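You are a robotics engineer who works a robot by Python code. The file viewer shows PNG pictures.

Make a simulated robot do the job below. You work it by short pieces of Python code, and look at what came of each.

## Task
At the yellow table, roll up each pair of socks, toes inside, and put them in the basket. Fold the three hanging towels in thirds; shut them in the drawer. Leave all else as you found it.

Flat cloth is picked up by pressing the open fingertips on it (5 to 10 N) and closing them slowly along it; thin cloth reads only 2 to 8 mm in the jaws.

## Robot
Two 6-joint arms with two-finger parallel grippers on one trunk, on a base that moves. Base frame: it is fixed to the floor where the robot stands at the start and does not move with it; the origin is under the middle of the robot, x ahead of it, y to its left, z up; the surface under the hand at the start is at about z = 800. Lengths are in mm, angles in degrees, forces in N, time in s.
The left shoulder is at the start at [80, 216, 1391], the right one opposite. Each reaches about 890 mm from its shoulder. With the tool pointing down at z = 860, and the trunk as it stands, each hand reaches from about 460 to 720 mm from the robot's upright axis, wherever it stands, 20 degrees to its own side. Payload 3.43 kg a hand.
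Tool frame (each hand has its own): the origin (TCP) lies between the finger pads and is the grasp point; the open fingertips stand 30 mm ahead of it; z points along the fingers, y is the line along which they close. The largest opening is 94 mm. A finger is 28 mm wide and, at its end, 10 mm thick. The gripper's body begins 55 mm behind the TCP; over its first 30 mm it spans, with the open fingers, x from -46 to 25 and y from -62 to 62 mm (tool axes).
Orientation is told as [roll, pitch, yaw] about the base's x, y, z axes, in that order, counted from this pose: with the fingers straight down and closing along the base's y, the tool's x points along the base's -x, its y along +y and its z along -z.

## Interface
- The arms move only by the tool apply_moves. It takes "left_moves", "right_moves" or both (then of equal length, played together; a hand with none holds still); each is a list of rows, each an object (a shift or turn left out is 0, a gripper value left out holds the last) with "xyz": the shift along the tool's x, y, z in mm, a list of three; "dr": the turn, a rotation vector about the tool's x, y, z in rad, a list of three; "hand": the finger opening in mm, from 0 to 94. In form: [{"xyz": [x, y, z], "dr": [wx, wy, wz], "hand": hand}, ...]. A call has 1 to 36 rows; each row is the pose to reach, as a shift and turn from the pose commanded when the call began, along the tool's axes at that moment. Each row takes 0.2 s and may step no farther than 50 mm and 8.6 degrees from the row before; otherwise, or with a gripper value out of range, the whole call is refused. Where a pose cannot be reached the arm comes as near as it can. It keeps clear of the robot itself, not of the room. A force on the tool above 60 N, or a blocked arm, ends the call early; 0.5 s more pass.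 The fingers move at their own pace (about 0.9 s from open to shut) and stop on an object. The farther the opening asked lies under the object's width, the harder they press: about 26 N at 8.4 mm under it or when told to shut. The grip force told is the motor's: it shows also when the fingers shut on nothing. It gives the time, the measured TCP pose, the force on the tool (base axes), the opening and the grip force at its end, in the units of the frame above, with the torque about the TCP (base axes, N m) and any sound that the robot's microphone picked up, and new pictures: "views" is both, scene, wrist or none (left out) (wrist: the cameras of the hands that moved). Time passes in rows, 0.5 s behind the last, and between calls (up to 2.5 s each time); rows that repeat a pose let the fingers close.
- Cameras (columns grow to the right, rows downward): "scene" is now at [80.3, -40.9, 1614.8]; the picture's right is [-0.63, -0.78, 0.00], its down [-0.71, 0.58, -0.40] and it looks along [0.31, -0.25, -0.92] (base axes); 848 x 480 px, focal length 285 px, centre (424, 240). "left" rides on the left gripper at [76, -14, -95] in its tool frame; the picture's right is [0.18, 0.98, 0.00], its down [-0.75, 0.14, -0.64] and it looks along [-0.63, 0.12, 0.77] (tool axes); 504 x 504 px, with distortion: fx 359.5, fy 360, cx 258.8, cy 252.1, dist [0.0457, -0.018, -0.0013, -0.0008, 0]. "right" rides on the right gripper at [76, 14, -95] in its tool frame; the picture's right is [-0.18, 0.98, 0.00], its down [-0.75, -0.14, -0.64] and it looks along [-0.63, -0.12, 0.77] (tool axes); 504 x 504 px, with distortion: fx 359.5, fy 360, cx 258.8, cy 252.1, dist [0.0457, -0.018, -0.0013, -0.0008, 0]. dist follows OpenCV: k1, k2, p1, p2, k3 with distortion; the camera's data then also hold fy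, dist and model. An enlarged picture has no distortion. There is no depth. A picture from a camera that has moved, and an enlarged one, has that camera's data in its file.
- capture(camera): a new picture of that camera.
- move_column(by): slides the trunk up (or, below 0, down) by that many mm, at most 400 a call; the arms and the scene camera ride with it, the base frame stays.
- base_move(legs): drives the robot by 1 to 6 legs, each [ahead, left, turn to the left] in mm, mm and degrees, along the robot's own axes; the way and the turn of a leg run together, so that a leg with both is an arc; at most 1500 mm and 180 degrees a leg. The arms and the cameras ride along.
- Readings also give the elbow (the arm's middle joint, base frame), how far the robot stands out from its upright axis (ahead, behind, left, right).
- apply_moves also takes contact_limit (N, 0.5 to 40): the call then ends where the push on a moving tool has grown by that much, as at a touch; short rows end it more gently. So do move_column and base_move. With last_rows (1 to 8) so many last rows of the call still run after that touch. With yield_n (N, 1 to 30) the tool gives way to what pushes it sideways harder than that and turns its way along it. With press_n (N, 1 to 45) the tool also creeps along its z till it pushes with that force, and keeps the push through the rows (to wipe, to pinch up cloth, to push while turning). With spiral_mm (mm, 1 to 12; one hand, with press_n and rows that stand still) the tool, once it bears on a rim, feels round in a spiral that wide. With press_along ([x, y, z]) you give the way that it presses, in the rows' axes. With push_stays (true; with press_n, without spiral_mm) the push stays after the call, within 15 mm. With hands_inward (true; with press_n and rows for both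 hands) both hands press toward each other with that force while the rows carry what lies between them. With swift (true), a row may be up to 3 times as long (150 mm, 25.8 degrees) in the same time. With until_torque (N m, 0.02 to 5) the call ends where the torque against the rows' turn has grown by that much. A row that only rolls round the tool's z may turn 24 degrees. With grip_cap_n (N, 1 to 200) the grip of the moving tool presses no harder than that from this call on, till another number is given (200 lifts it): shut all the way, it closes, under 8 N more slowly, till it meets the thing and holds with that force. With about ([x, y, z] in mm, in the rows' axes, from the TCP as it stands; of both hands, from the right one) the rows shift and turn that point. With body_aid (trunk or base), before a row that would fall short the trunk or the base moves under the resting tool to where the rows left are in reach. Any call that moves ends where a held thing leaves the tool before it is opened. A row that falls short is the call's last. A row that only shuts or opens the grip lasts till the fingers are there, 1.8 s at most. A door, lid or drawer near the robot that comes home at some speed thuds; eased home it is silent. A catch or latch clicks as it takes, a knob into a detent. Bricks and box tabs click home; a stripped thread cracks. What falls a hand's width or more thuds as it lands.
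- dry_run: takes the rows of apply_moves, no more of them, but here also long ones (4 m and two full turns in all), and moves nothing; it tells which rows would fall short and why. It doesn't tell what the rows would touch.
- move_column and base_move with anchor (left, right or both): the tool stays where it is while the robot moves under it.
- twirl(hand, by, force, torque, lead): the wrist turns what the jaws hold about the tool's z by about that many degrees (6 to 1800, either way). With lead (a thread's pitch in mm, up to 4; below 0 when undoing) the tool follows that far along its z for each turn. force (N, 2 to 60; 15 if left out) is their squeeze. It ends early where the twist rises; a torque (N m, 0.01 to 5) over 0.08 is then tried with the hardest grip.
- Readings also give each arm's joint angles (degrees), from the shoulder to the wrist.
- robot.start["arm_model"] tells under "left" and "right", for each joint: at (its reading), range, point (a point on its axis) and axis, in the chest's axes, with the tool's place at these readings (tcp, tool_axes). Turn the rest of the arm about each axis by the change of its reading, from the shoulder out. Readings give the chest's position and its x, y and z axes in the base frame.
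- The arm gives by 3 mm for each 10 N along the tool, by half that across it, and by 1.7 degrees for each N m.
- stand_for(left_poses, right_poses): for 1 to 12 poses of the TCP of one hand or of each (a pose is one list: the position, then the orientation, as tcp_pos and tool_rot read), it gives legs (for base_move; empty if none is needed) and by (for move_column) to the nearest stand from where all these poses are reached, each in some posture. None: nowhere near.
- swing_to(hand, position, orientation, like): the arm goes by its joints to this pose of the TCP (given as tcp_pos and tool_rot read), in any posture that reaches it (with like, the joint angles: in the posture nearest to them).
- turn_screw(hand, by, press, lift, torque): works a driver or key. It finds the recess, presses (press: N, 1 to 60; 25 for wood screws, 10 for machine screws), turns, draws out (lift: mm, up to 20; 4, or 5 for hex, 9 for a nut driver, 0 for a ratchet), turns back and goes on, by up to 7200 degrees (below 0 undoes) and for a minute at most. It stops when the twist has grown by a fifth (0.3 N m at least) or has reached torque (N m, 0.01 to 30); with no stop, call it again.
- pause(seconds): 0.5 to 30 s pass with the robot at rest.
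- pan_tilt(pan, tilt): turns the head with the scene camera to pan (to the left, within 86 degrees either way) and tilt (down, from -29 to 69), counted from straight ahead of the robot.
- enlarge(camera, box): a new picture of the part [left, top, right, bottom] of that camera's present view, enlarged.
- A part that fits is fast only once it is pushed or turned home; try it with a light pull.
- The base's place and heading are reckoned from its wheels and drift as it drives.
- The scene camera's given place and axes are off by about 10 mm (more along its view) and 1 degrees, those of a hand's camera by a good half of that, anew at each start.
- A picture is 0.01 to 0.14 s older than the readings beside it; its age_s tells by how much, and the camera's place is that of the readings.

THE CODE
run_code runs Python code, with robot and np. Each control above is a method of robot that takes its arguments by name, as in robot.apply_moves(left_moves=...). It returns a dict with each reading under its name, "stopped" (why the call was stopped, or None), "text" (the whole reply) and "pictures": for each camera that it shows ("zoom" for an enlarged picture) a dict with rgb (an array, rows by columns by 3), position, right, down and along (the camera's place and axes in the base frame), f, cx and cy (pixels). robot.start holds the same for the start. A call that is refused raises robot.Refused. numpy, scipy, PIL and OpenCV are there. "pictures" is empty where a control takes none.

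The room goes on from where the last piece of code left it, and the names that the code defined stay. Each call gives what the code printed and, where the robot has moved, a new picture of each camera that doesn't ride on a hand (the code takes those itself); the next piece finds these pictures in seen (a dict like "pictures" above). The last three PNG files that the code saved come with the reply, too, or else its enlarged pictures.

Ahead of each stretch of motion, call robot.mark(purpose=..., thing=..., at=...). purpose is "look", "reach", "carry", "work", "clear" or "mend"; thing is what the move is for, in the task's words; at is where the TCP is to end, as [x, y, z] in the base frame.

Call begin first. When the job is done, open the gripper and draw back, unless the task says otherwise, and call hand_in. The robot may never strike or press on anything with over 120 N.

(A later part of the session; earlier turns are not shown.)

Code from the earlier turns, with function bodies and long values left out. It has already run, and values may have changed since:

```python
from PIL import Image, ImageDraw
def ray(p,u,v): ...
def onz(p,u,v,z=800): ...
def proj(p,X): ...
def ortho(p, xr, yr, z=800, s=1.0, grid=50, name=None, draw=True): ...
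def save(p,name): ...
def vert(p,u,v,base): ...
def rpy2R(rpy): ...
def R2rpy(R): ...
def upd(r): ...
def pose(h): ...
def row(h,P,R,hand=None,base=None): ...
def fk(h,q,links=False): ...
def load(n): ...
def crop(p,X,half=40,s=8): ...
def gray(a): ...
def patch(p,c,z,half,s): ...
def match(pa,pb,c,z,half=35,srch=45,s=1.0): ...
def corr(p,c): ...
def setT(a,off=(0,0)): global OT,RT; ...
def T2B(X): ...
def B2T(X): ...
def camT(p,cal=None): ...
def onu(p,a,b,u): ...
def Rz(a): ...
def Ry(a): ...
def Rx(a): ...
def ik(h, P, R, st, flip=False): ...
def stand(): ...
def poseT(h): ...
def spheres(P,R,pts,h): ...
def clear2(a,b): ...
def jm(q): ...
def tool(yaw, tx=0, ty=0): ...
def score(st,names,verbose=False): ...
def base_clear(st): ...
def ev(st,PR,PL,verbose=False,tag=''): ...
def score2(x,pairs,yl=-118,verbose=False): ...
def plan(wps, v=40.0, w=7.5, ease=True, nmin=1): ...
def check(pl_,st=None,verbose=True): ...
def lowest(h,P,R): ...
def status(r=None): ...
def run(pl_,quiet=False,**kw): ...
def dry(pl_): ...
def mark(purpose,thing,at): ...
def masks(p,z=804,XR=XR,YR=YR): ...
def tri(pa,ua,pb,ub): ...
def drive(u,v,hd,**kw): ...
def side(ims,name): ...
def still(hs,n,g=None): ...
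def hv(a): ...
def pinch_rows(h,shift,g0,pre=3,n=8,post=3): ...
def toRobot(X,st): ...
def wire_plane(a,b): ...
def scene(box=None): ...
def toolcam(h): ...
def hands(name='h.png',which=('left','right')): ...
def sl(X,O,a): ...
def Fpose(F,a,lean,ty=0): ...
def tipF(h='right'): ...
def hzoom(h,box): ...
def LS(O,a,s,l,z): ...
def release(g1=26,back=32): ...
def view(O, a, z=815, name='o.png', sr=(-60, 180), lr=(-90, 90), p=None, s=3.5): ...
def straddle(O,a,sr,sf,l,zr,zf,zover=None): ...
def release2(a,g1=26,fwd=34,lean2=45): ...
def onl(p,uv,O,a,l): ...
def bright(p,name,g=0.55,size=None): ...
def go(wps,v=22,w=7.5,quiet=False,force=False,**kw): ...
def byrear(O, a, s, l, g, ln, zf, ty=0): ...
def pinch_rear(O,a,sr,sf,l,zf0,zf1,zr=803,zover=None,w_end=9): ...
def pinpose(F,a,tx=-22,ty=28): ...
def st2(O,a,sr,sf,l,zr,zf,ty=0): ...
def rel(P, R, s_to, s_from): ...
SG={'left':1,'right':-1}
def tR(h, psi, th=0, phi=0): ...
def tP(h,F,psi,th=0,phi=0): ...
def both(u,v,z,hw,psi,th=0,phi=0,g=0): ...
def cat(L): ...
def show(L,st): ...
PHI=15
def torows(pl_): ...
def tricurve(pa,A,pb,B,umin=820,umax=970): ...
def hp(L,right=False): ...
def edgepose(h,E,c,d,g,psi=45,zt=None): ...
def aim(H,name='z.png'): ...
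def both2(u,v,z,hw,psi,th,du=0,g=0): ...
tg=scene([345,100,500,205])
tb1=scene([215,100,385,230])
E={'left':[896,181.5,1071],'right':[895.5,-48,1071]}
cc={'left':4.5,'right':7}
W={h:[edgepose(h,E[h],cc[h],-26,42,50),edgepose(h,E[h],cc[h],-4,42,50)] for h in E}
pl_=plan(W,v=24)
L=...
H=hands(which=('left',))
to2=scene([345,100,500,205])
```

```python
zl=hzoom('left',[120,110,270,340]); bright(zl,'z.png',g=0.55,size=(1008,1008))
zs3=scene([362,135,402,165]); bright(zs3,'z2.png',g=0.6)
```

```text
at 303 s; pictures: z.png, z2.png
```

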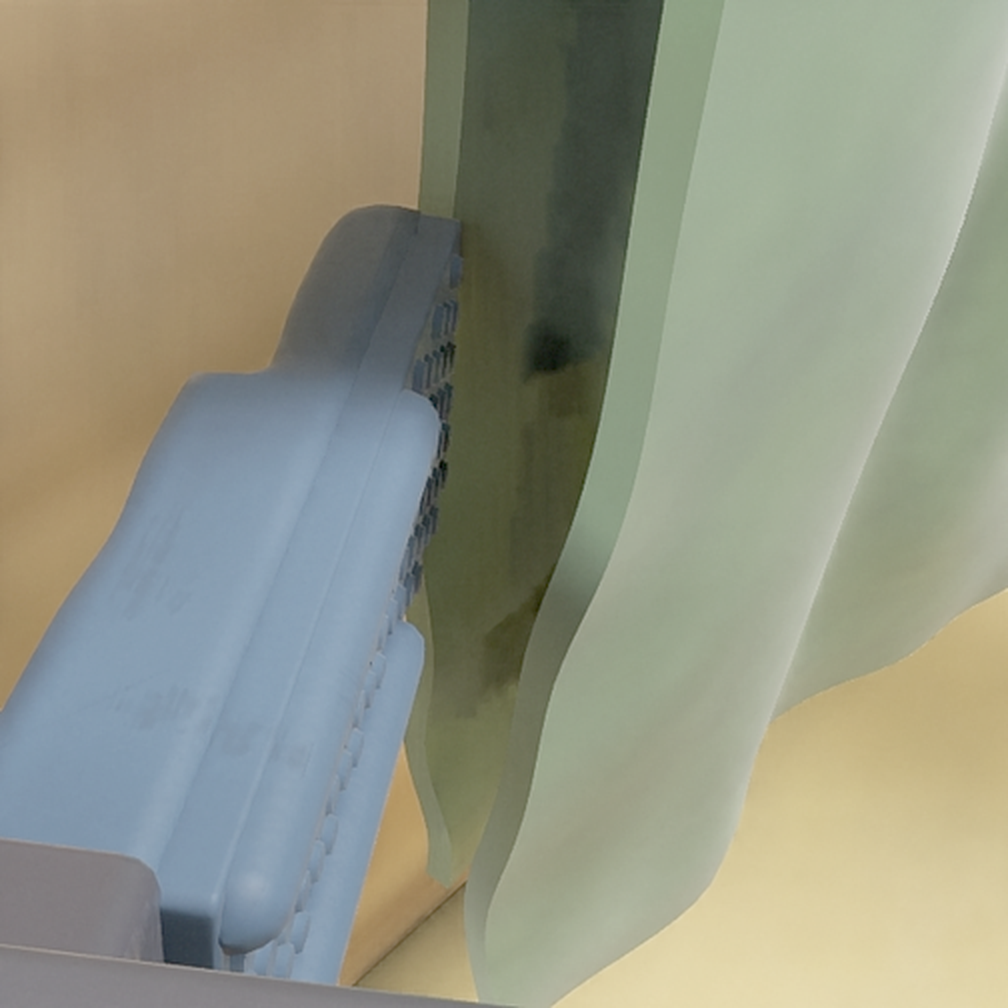

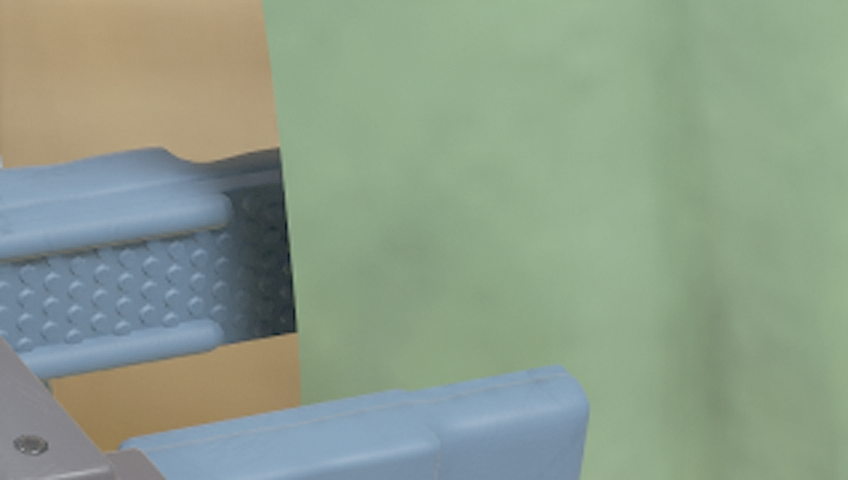

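```python
L={'left':[edgepose('left',E['left'],c,18,g,54) for c,g in((5,42),(-4,28),(-12,15))]+[(*edgepose('left',E['left'],-18,18,3,54)[:2],0)]*4,
   'right':[edgepose('right',E['right'],c,18,g,50) for c,g in((2,32),(-6,22),(-12,13))]+[(*edgepose('right',E['right'],-17,18,3,50)[:2],0)]*4}
run(L); H=hands(); to2=scene([345,100,500,205]); Image.fromarray(to2['rgb']).save('t1.png'); print(tipF('left'),tipF('right'))
```

```text
l T [ 873.4  179.  1079. ] z [0.57, -0.78, -0.26] F [-0.1, 0.6, 3.4] w 6.2 gf 25.9 q [  7.  28.  89.  63. -74. 125.]
r T [ 874.2  -44.5 1078.8] z [0.62, 0.74, -0.26] F [-1.4, 0.1, 3.0] w 3.2 gf 26.1 q [  5.  26.  93.  57. -69. 131.]
t 304.9 stand [ 180.3   55.4    0.8 1319.3]
  > left_mean force: [-0.16, 0.54, 3.31]
  > right_mean force: [-1.42, 0.2, 2.96]
  > left joints allow a turn about the tool's z of: [290.0, -40.0]
  > right joints allow a turn about the tool's z of: [40.0, -300.0]
[ 890.4  155.6 1071.2] [ 892.8  -22.4 1070.9]
at 305 s; pictures: scene, h.png, t1.png
```

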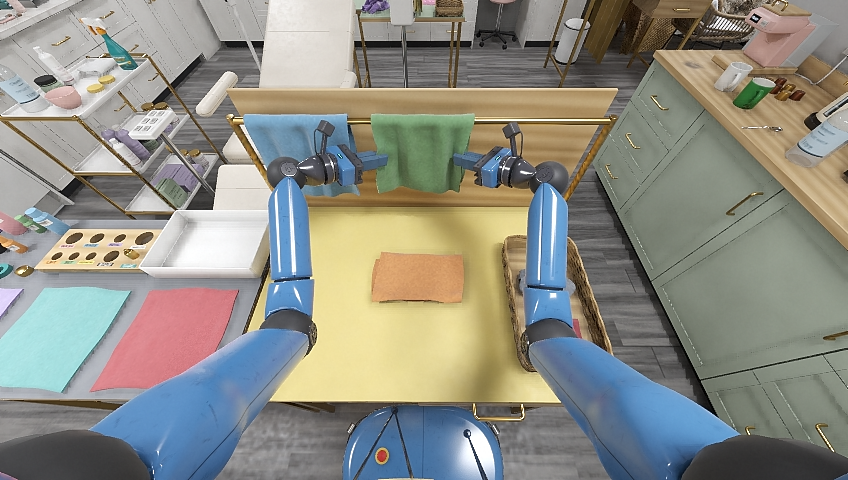

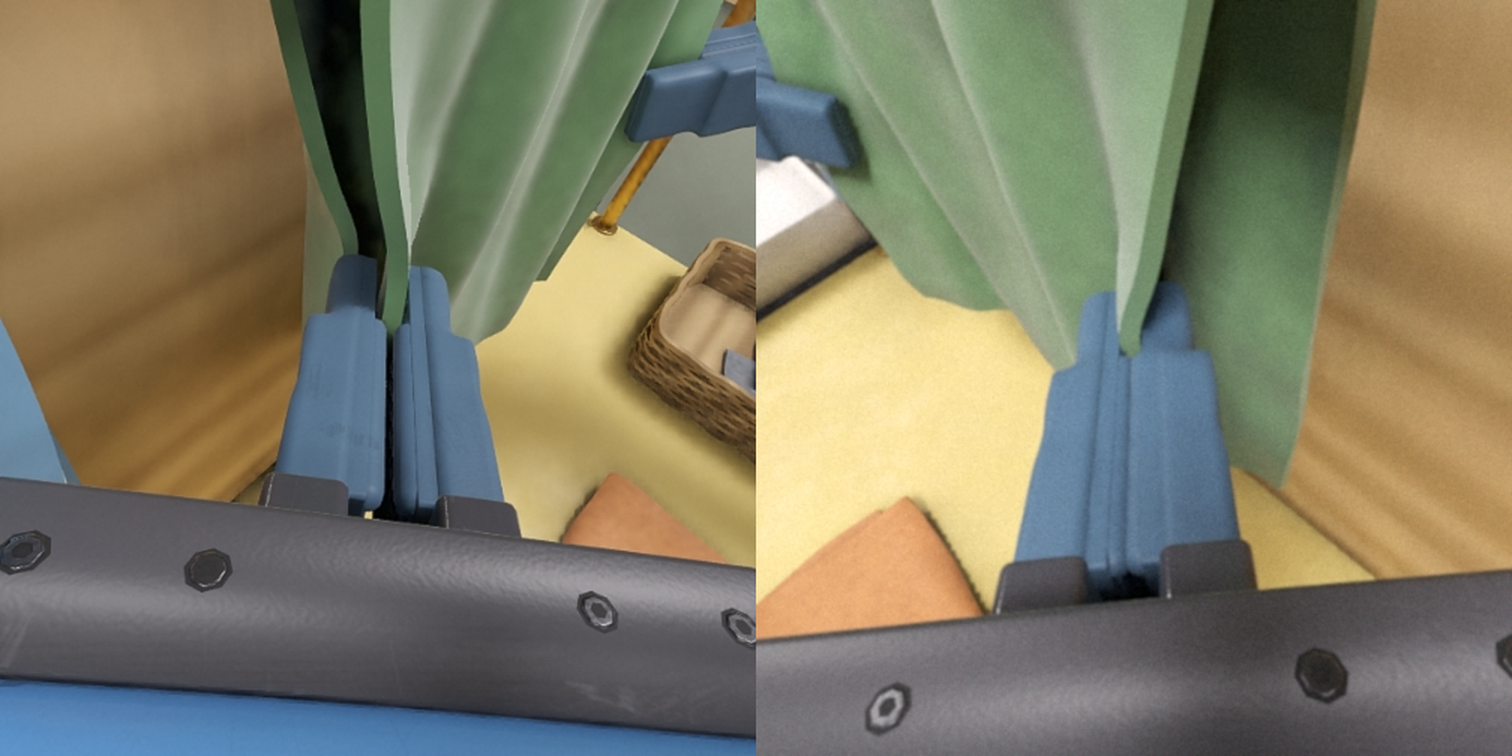

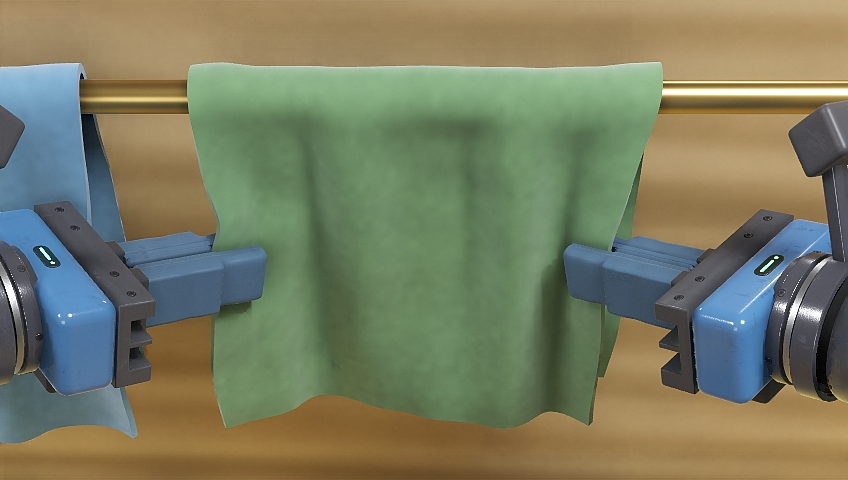

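```python
zl=hzoom('left',[195,130,325,260]); bright(zl,'z.png',g=0.5,size=(1008,1008))
zs3=scene([362,140,402,170]); bright(zs3,'z2.png',g=0.7)
```

```text
at 305 s; pictures: z.png, z2.png
```

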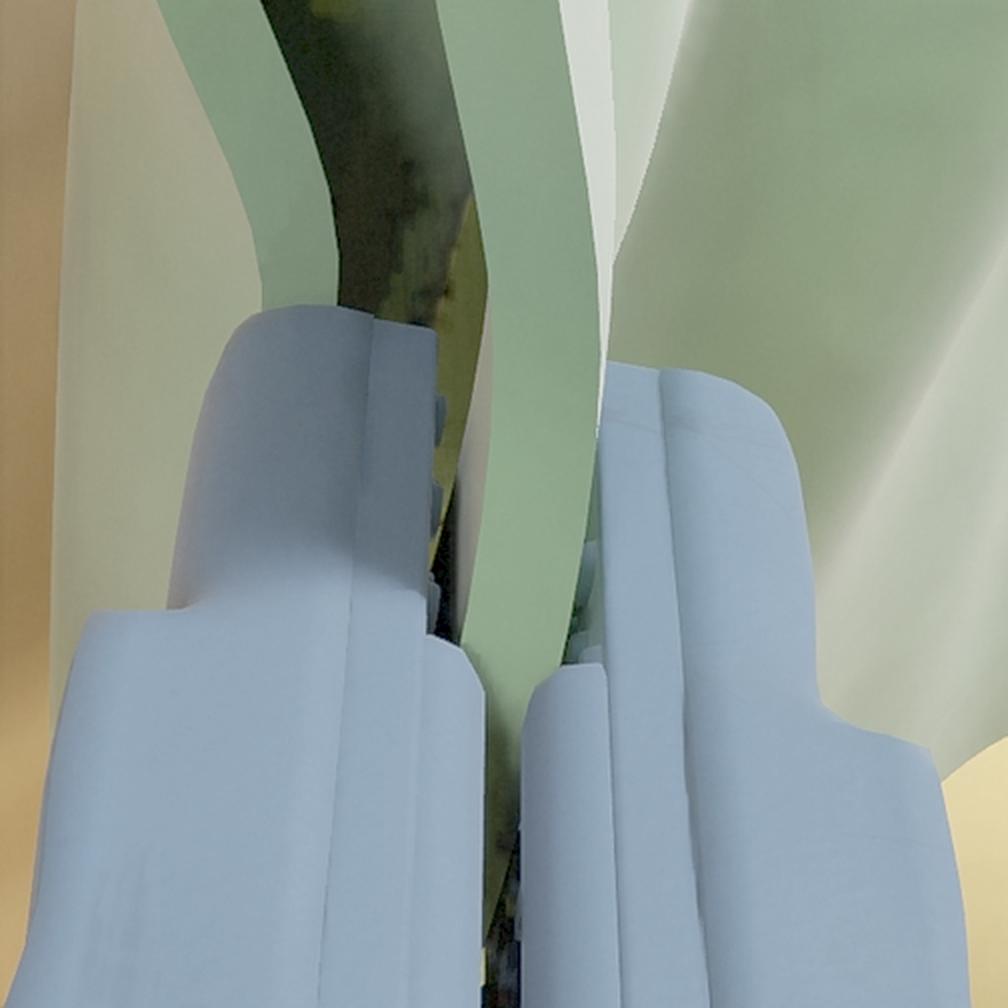

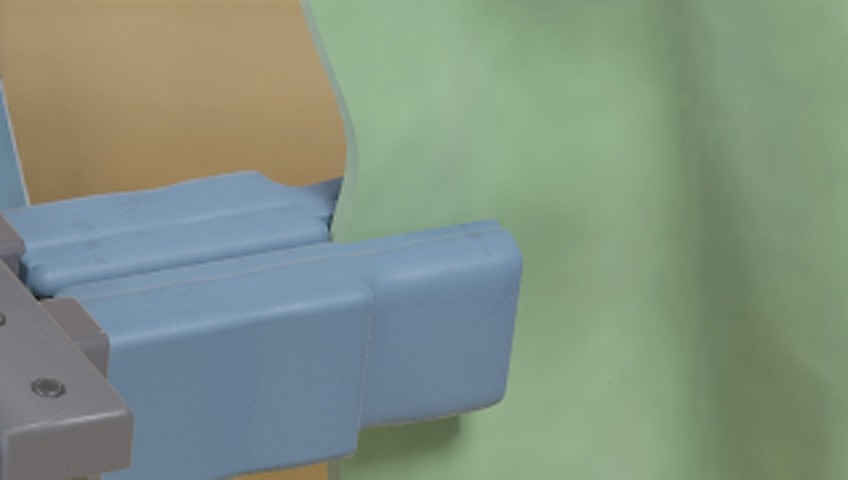

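```python
vc=67
mark('carry','green towel off the rail',[600,67,1200])
L=[both(850,vc,1085,92,60,0,PHI),both(790,vc,1135,95,68,0,PHI),both(720,vc,1195,96,73,0,PHI),both(660,vc,1210,96,73,0,PHI),both(612,vc,1195,96,72,0,PHI)]
show(L,stand()); pl_=plan(cat(L),v=28); check(pl_)
go(cat(L),v=28); H=hands(); to2=scene([320,100,530,300]); Image.fromarray(to2['rgb']).save('t1.png')
```

```text
l q[  9.  27.  95.  67. -81. 126.] sl 167 el 957 low 1062 | r q[  8.  25.  97.  65. -80. 127.] sl 175 el 953 low 1062
l q[ 12.  27. 105.  73. -93. 132.] sl 208 el 957 low 1112 | r q[ 11.  26. 107.  71. -92. 134.] sl 218 el 953 low 1112
l q[  14.   28.  118.   80. -101.  145.] sl 268 el 960 low 1172 | r q[  13.   26.  120.   78. -100.  146.] sl 278 el 956 low 1172
l q[  17.   24.  130.   84. -104.  153.] sl 327 el 947 low 1187 | r q[  16.   23.  132.   81. -103.  154.] sl 338 el 944 low 1187
l q[  20.   16.  139.   86. -105.  155.] sl 373 el 927 low 1172 | r q[  18.   15.  141.   83. -103.  156.] sl 385 el 924 low 1172
left rows 13 joint margins [87. 82.  8. 78. 10. 17.] slack 154 elbow low 927 body low 1052
right rows 13 joint margins [89. 81.  6. 81. 12. 16.] slack 169 elbow low 924 body low 1052
arm-arm 172
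l T [ 603.1  191.  1203.1] z [0.3, -0.92, -0.26] F [-0.6, -1.2, 1.4] w 5.7 gf 25.9 q [  20.   16.  139.   86. -105.  155.]
r T [ 601.5  -56.7 1201.8] z [0.3, 0.92, -0.26] F [-2.1, 0.4, 4.5] w 3.1 gf 25.9 q [  18.   15.  142.   83. -103.  155.]
t 308.5 stand [ 180.2   55.3    0.8 1319.3]
  > left joints allow a turn about the tool's z of: [320.0, -10.0]
  > right joints allow a turn about the tool's z of: [10.0, -320.0]
at 311 s; pictures: scene, h.png, t1.png
```

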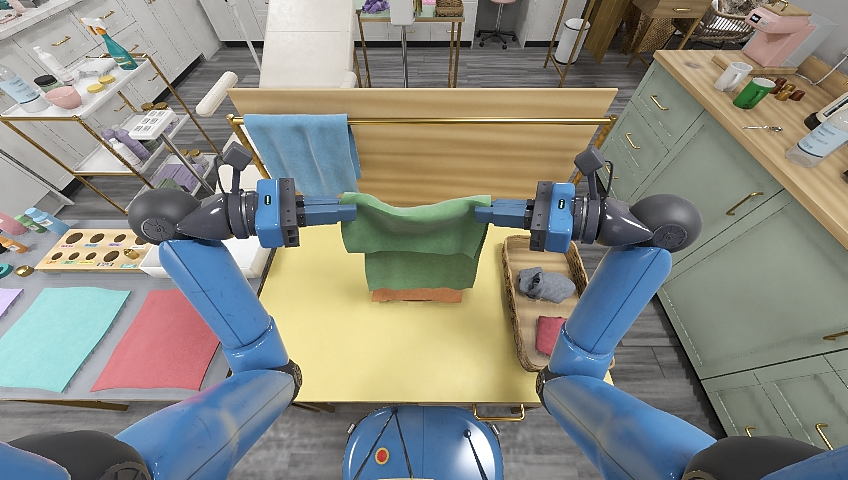

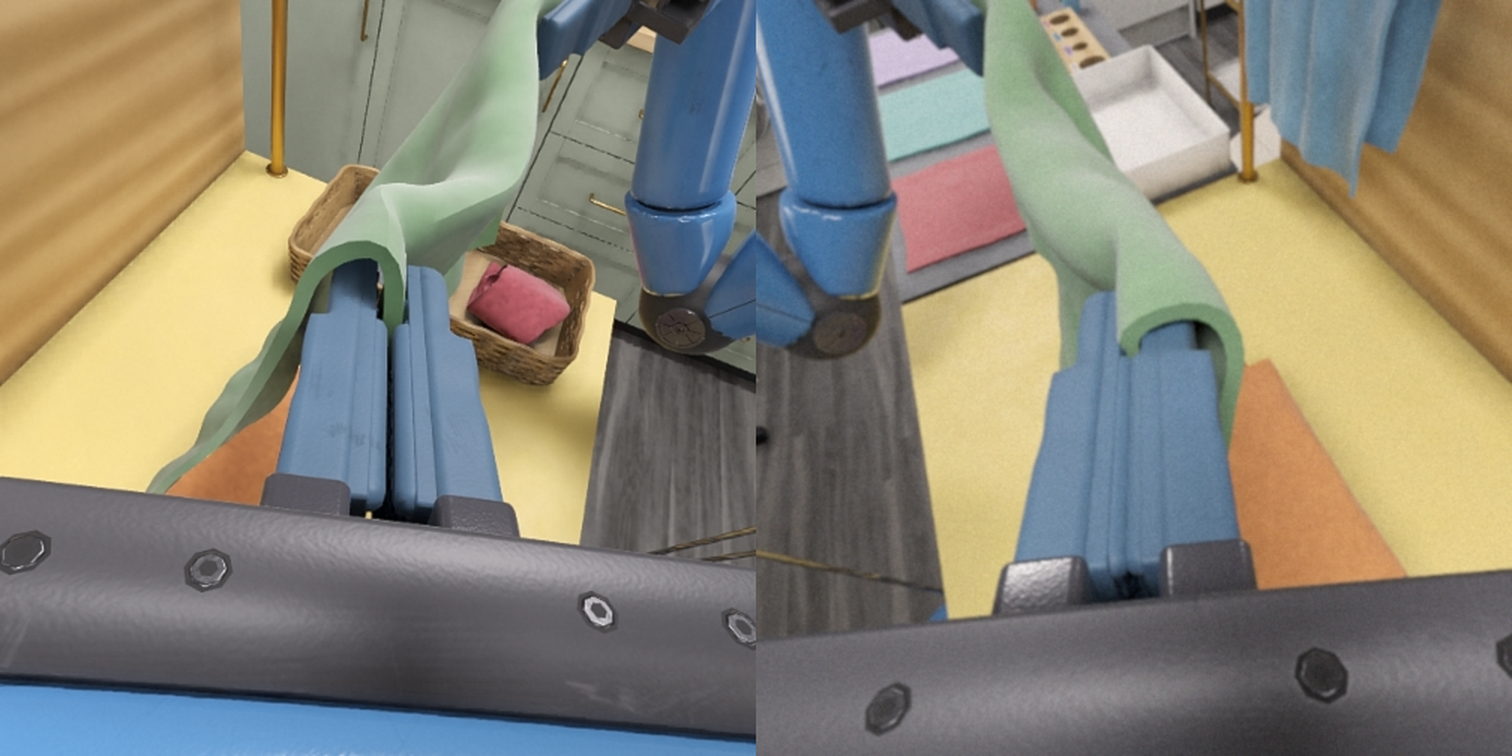

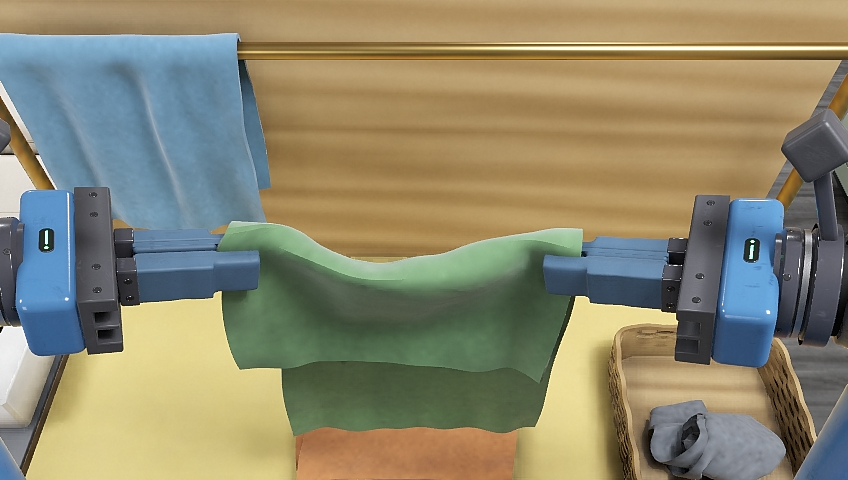

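```python
mark('carry','green towel to the table',[495,362,1200])
r=drive(70,348,0)
p=scene(); ortho(p,(340,1000),(-230,760),z=800,s=1.0,name='o2.png')
to2=scene([330,180,530,330]); Image.fromarray(to2['rgb']).save('t1.png'); H=hands()
```

```text
l T [ 496.7  480.9 1203. ] z [0.29, -0.92, -0.26] F [1.2, 0.8, 1.0] w 5.7 gf 26.0 q [  20.   16.  139.   86. -105.  155.]
r T [ 494.1  233.4 1201.3] z [0.31, 0.92, -0.26] F [-2.9, 1.3, 4.2] w 3.1 gf 25.8 q [  17.   15.  141.   83. -103.  155.]
t 313.9 stand [  73.1  346.9    0.1 1319.3]
at 316 s; pictures: scene, o2.png, t1.png, h.png
```

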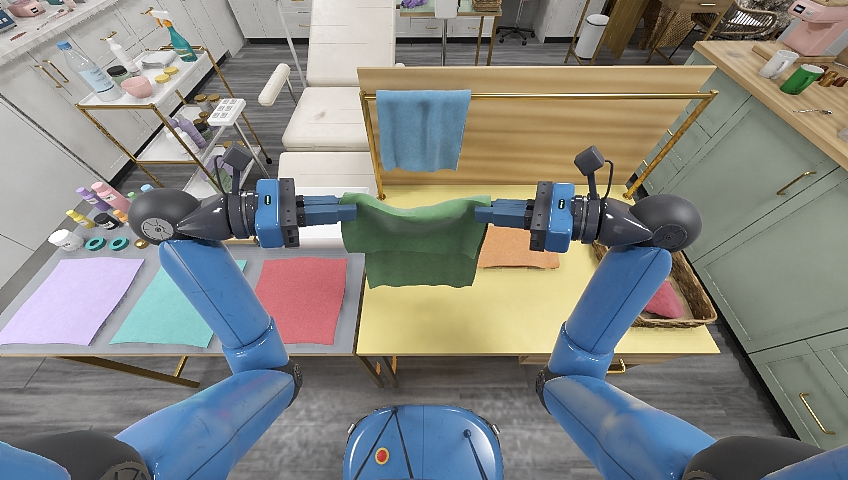

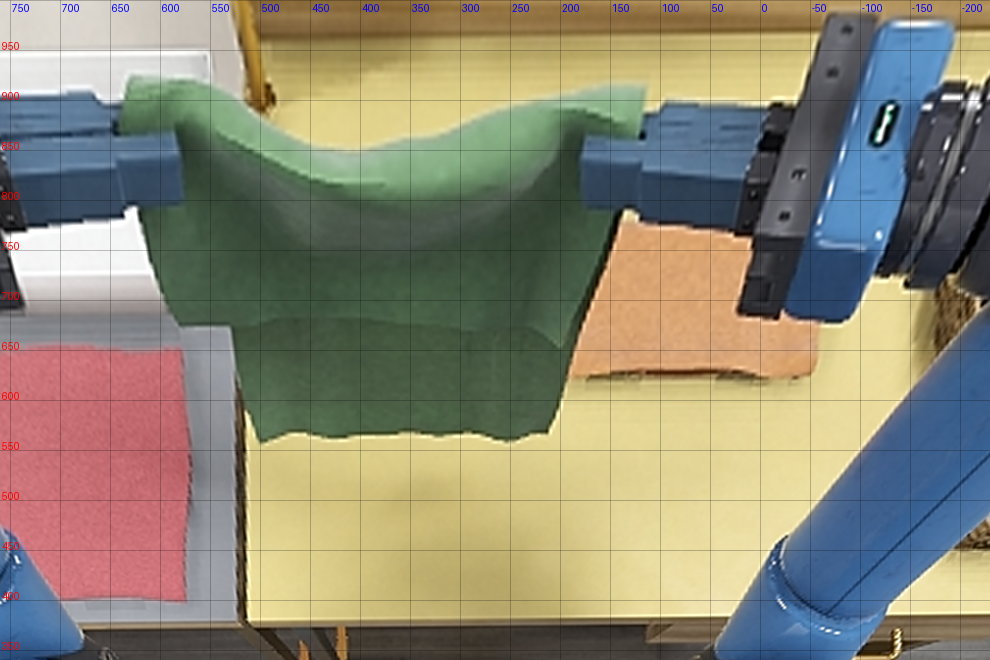

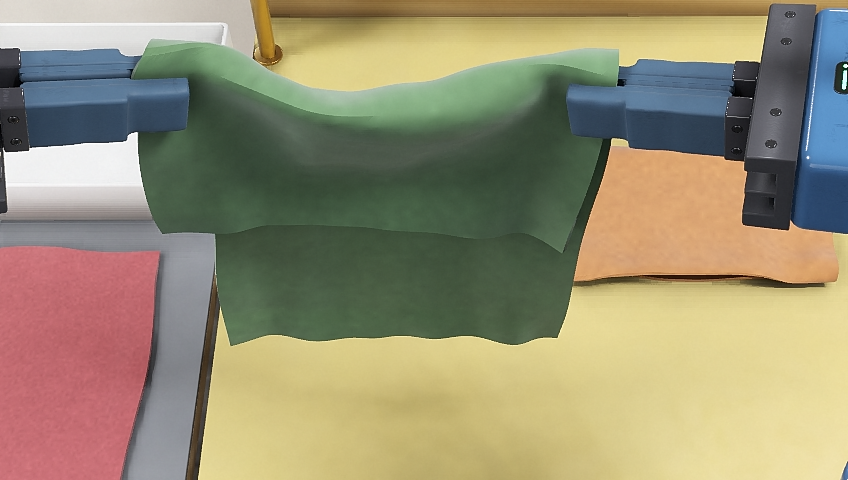

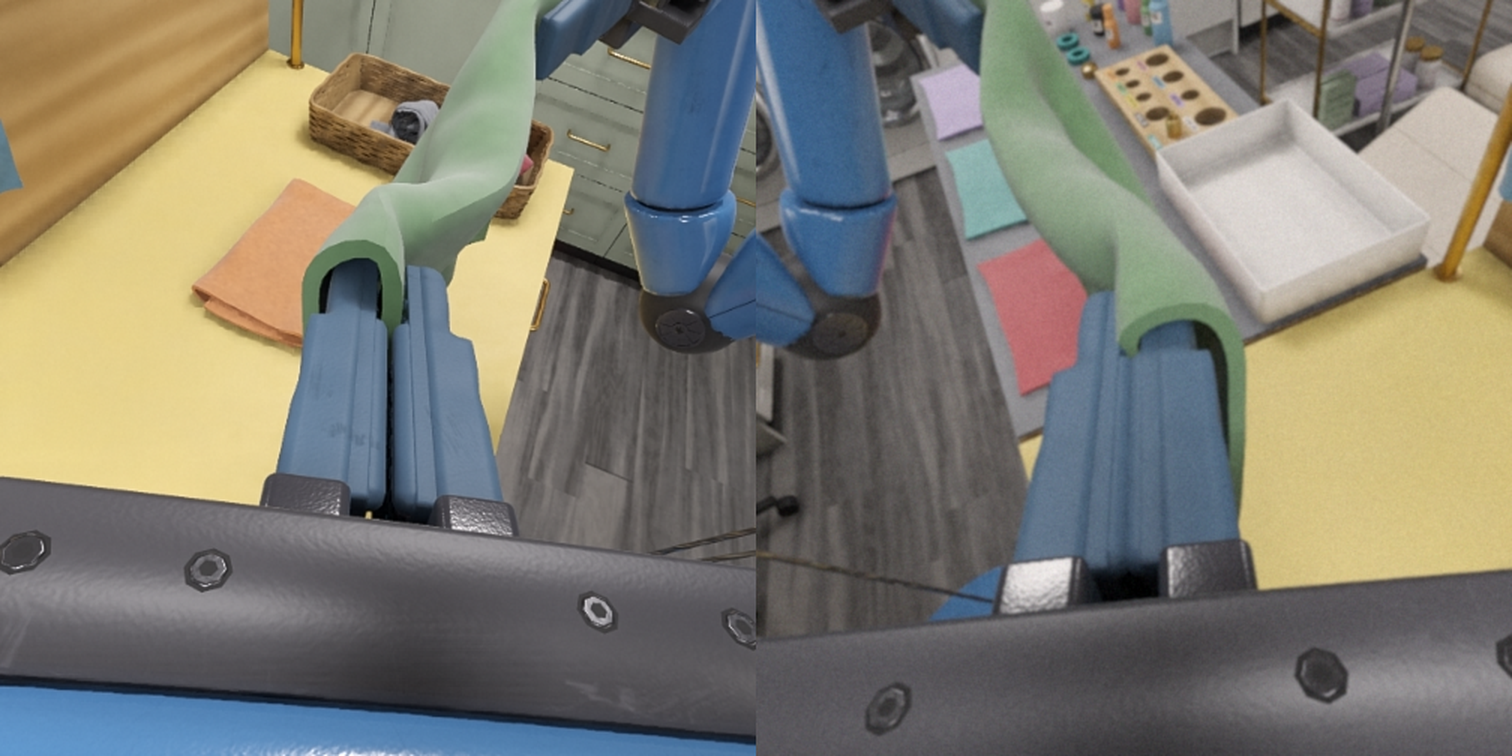

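```python
vc=360; du=-128
mark('work','green towel, fold in thirds',[770+du,vc,938])
L=[both(615+du,358,1160,98,72,0,PHI),both(600+du,vc,1120,98,71,0,PHI),both(615+du,vc,1087,98,73,0,PHI),both(665+du,vc,1044,98,76,0,PHI),both(725+du,vc,987,98,80,0,PHI),both(777+du,vc,934,98,84,0,PHI)]
pl_=plan(cat(L),v=20); check(pl_)
go(cat(L),v=20); H=hands(); to2=scene([320,190,520,340]); Image.fromarray(to2['rgb']).save('t1.png')
ortho(to2,(450,720),(190,530),z=804,s=3,grid=20,name='o.png')
```

```text
left rows 19 joint margins [83. 65.  6. 78. 10. 19.] slack 97 elbow low 901 body low 911
right rows 19 joint margins [88. 64.  4. 81. 12. 19.] slack 103 elbow low 901 body low 911
arm-arm 189
l T [645.6 487.6 941.4] z [0.1, -0.96, -0.25] F [-1.1, 1.4, 1.3] w 3.2 gf 26.3 q [  14.   22.   74.   76. -100.   94.]
r T [645.4 233.7 942.8] z [0.1, 0.96, -0.26] F [-1.5, -0.6, 2.7] w 3.1 gf 25.6 q [ 12.  20.  77.  76. -97.  96.]
t 321.1 stand [  72.   349.4    0.1 1319.3]
  > left joints allow a turn about the tool's z of: [260.0, -70.0]
  > right joints allow a turn about the tool's z of: [70.0, -260.0]
at 321 s; pictures: scene, h.png, t1.png, o.png
```

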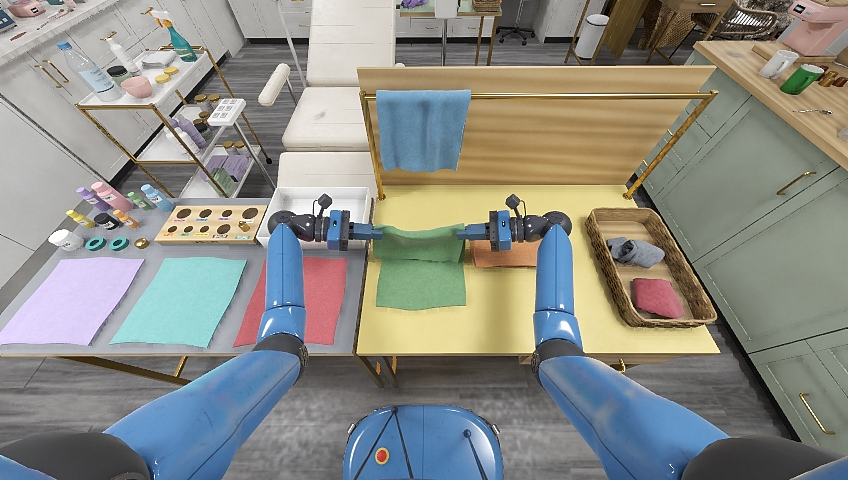

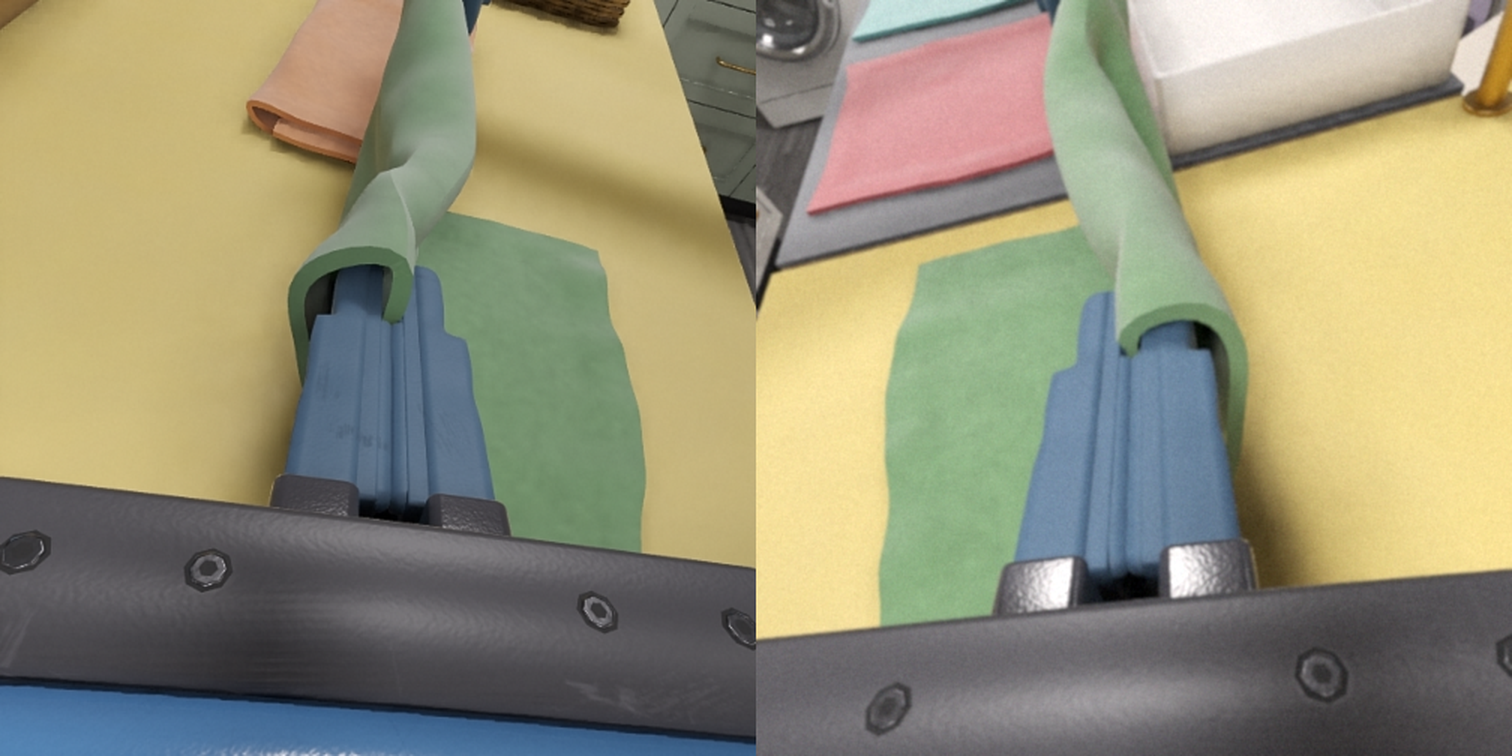

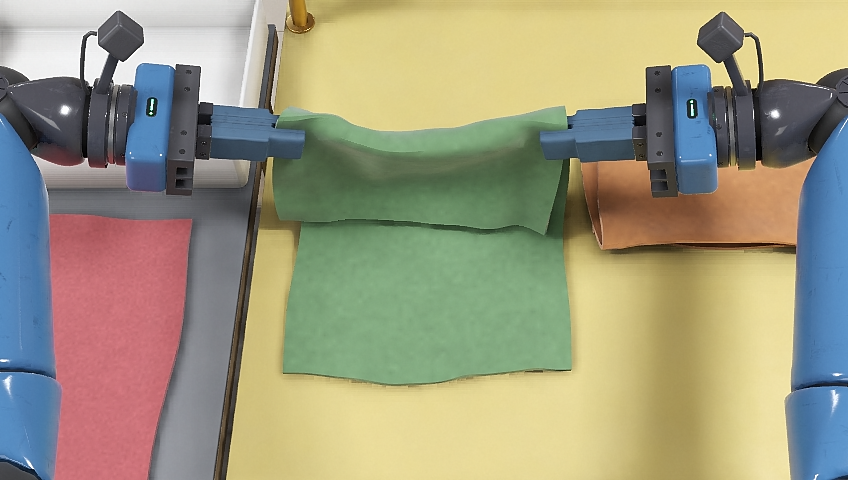

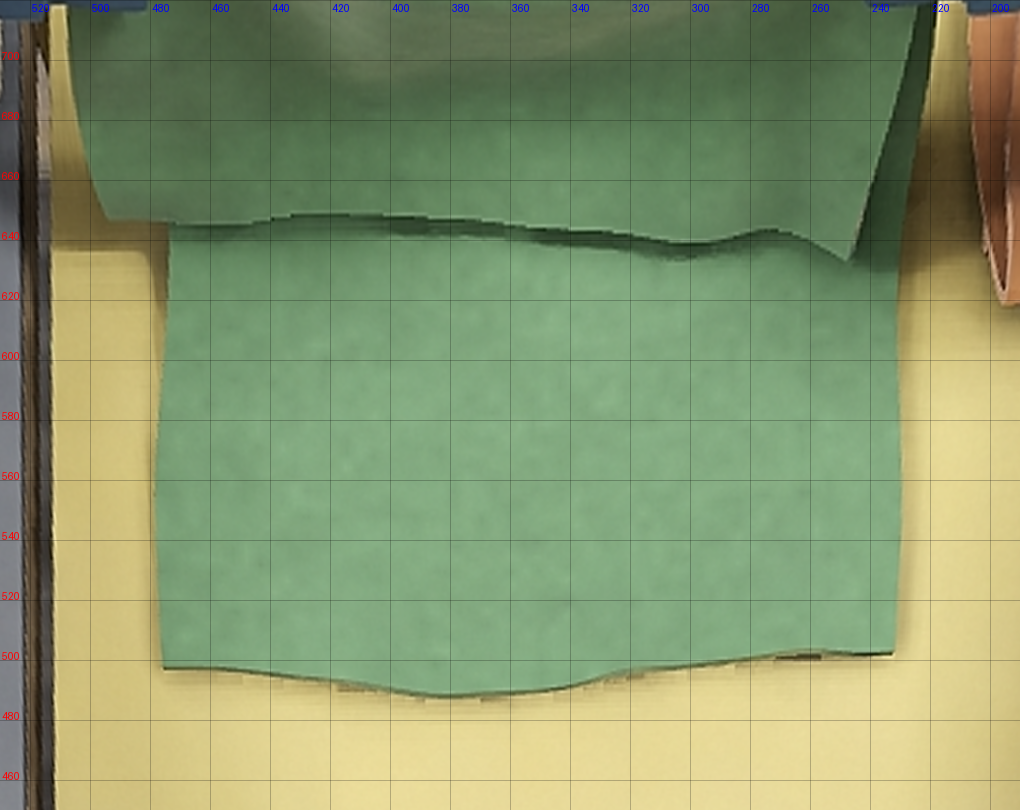

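```python
def both3(u,v,z,hw,psi,th,du=0,g=0,dphi=0):
    return {h:(*tP(h,[u+SG[h]*du,v+SG[h]*hw,z],psi,th,PHI-SG[h]*dphi),g) for h in SG}
mark('work','green towel, fold in thirds',[518,355,838])
L=[both3(634,352,935,99,88,-8,0,0,5),both3(614,352,928,99,92,-17,0,0,5),both3(572,354,905,99,102,-40,-1,0,4),both3(540,355,866,99,115,-63,-1,0,3),both3(526,355,822,99,125,-86,-1,0,2)]
check(plan(cat(L),v=18)); go(cat(L),v=18); H=hands(); zs3=scene([362,243,480,320]); ortho(zs3,(460,680),(190,520),z=812,s=3.5,grid=20,name='o.png')
```

```text
left rows 14 joint margins [92. 63. 47. 83.  7. 83.] slack 90 elbow low 900 body low 818
right rows 14 joint margins [94. 60. 45. 90. 12. 79.] slack 109 elbow low 900 body low 817
arm-arm 189
l T [519.3 478.  839.8] z [0.19, -0.79, -0.58] F [0.0, 1.0, 2.6] w 2.9 gf 25.9 q [ 13.  -3. 100.  55. -94.   2.]
r T [519.3 232.3 838.7] z [0.25, 0.78, -0.57] F [0.4, 0.7, 3.1] w 2.9 gf 26.5 q [ 11.  -6. 102.  55. -88.   2.]
t 324.6 stand [  71.7  349.4    0.1 1319.3]
  > left joints allow a turn about the tool's z of: [170.0, -170.0]
  > right joints allow a turn about the tool's z of: [170.0, -170.0]
at 325 s; pictures: scene, h.png, o.png
```

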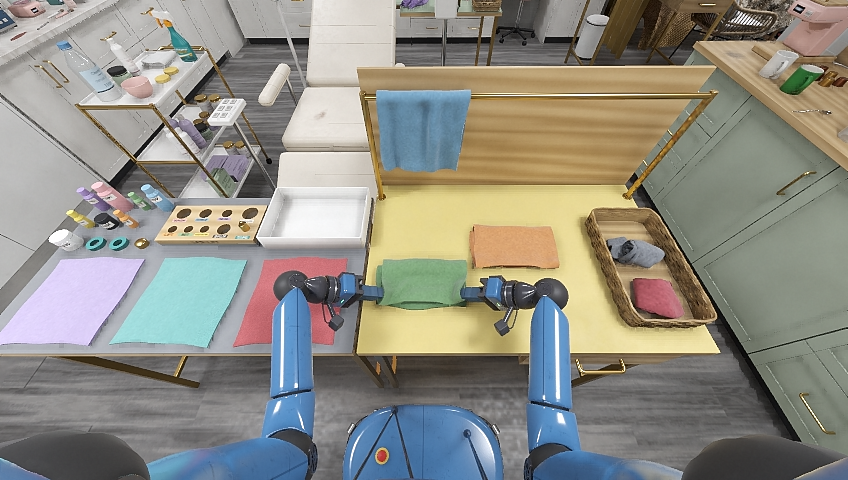

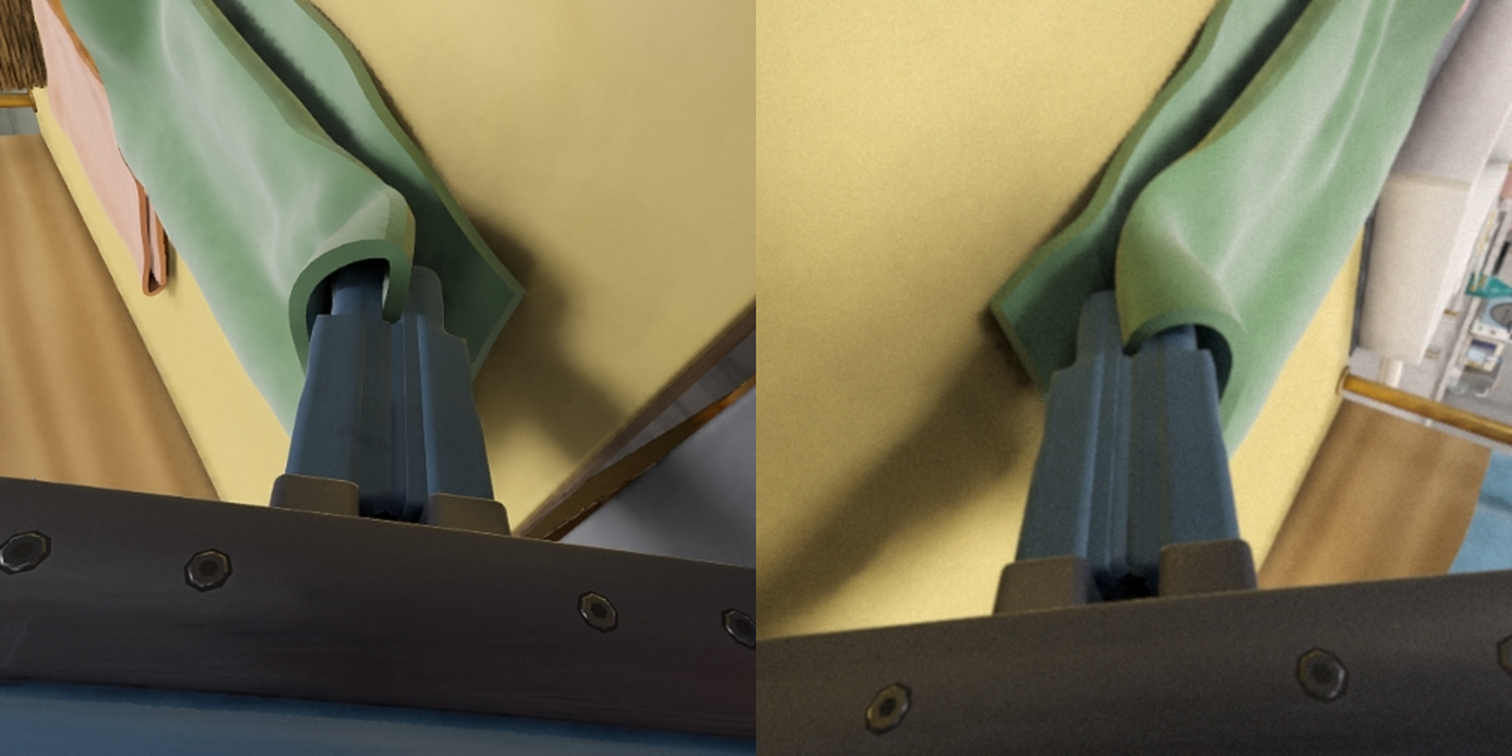

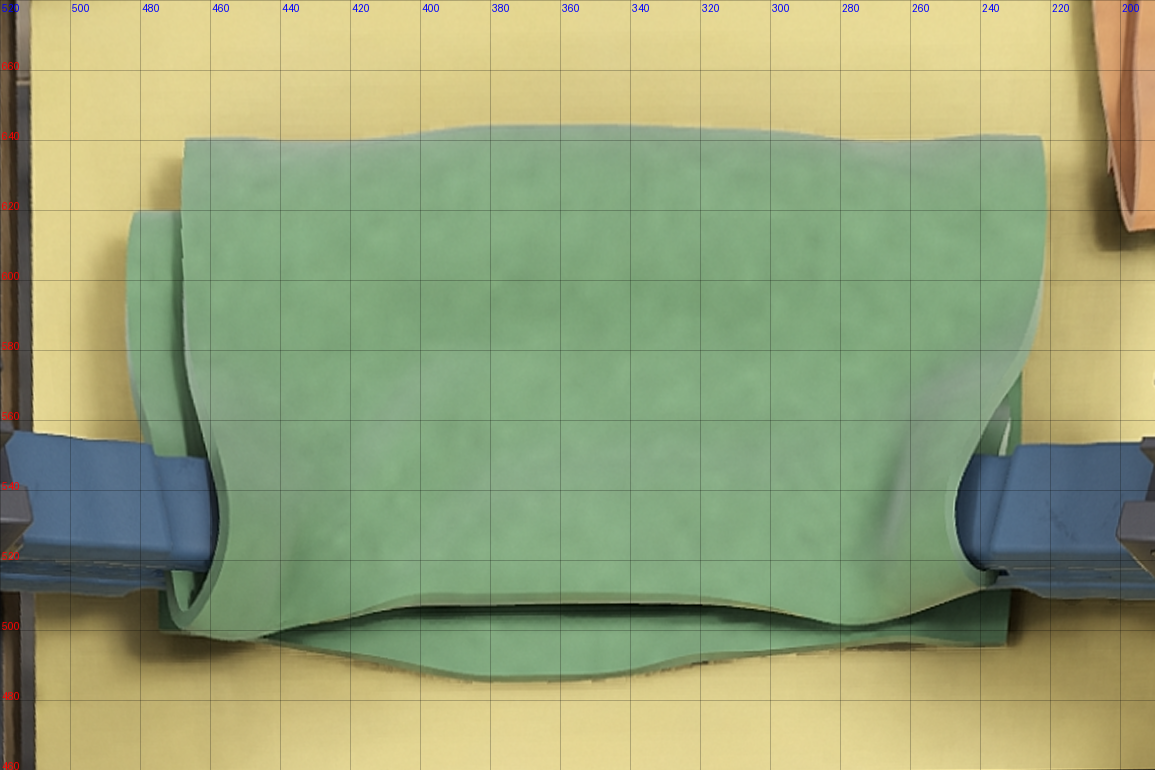

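```python
u0=520; v0=356
run(cat([both3(523,v0,822,100,125,-87,-1,0,2),both3(u0,v0,822,101,125,-87,-1,0,2)]),quiet=True)
mark('clear','green towel',[533,v0,885])
L=[both3(u0+a_,v0,z,hw,psi,th,-1,g,2) for a_,z,hw,psi,th,g in((0,825,101,126,-87,13),(0,826,101,127,-86,13),(0,827,108,129,-86,13),(0,829,120,132,-86,13),(1,834,136,133,-84,13),(5,848,152,131,-80,16),(13,870,160,126,-73,22))]
check(cat(L)); dry(cat(L)); run(cat(L)); H=hands(); zs3=scene([362,243,480,320]); ortho(zs3,(460,680),(190,520),z=812,s=3.5,grid=20,name='o.png')
tb1=scene([345,75,490,185]); Image.fromarray(tb1['rgb']).save('t2.png')
```

```text
left rows 7 joint margins [ 87.  62.  42. 109.   2. 158.] slack 185 elbow low 900 body low 822
right rows 7 joint margins [ 88.  59.  39. 110.   7. 156.] slack 202 elbow low 900 body low 820
arm-arm 193
dry: every row is in reach
l T [531.2 539.8 888.9] z [0.05, -0.79, -0.61] F [0.0, -0.9, 0.6] w 22.0 gf 0.1 q [  20.    7.   99.   55. -113.   14.]
r T [530.6 171.8 889.6] z [0.11, 0.77, -0.63] F [-1.2, 0.4, 3.1] w 22.0 gf 0.1 q [  19.    4.  103.   54. -109.   16.]
t 327.9 stand [  72.1  349.4    0.1 1319.3]
  > left joints allow a turn about the tool's z of: [180.0, -150.0]
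  > right joints allow a turn about the tool's z of: [150.0, -180.0]
at 328 s; pictures: scene, h.png, o.png, t2.png
```

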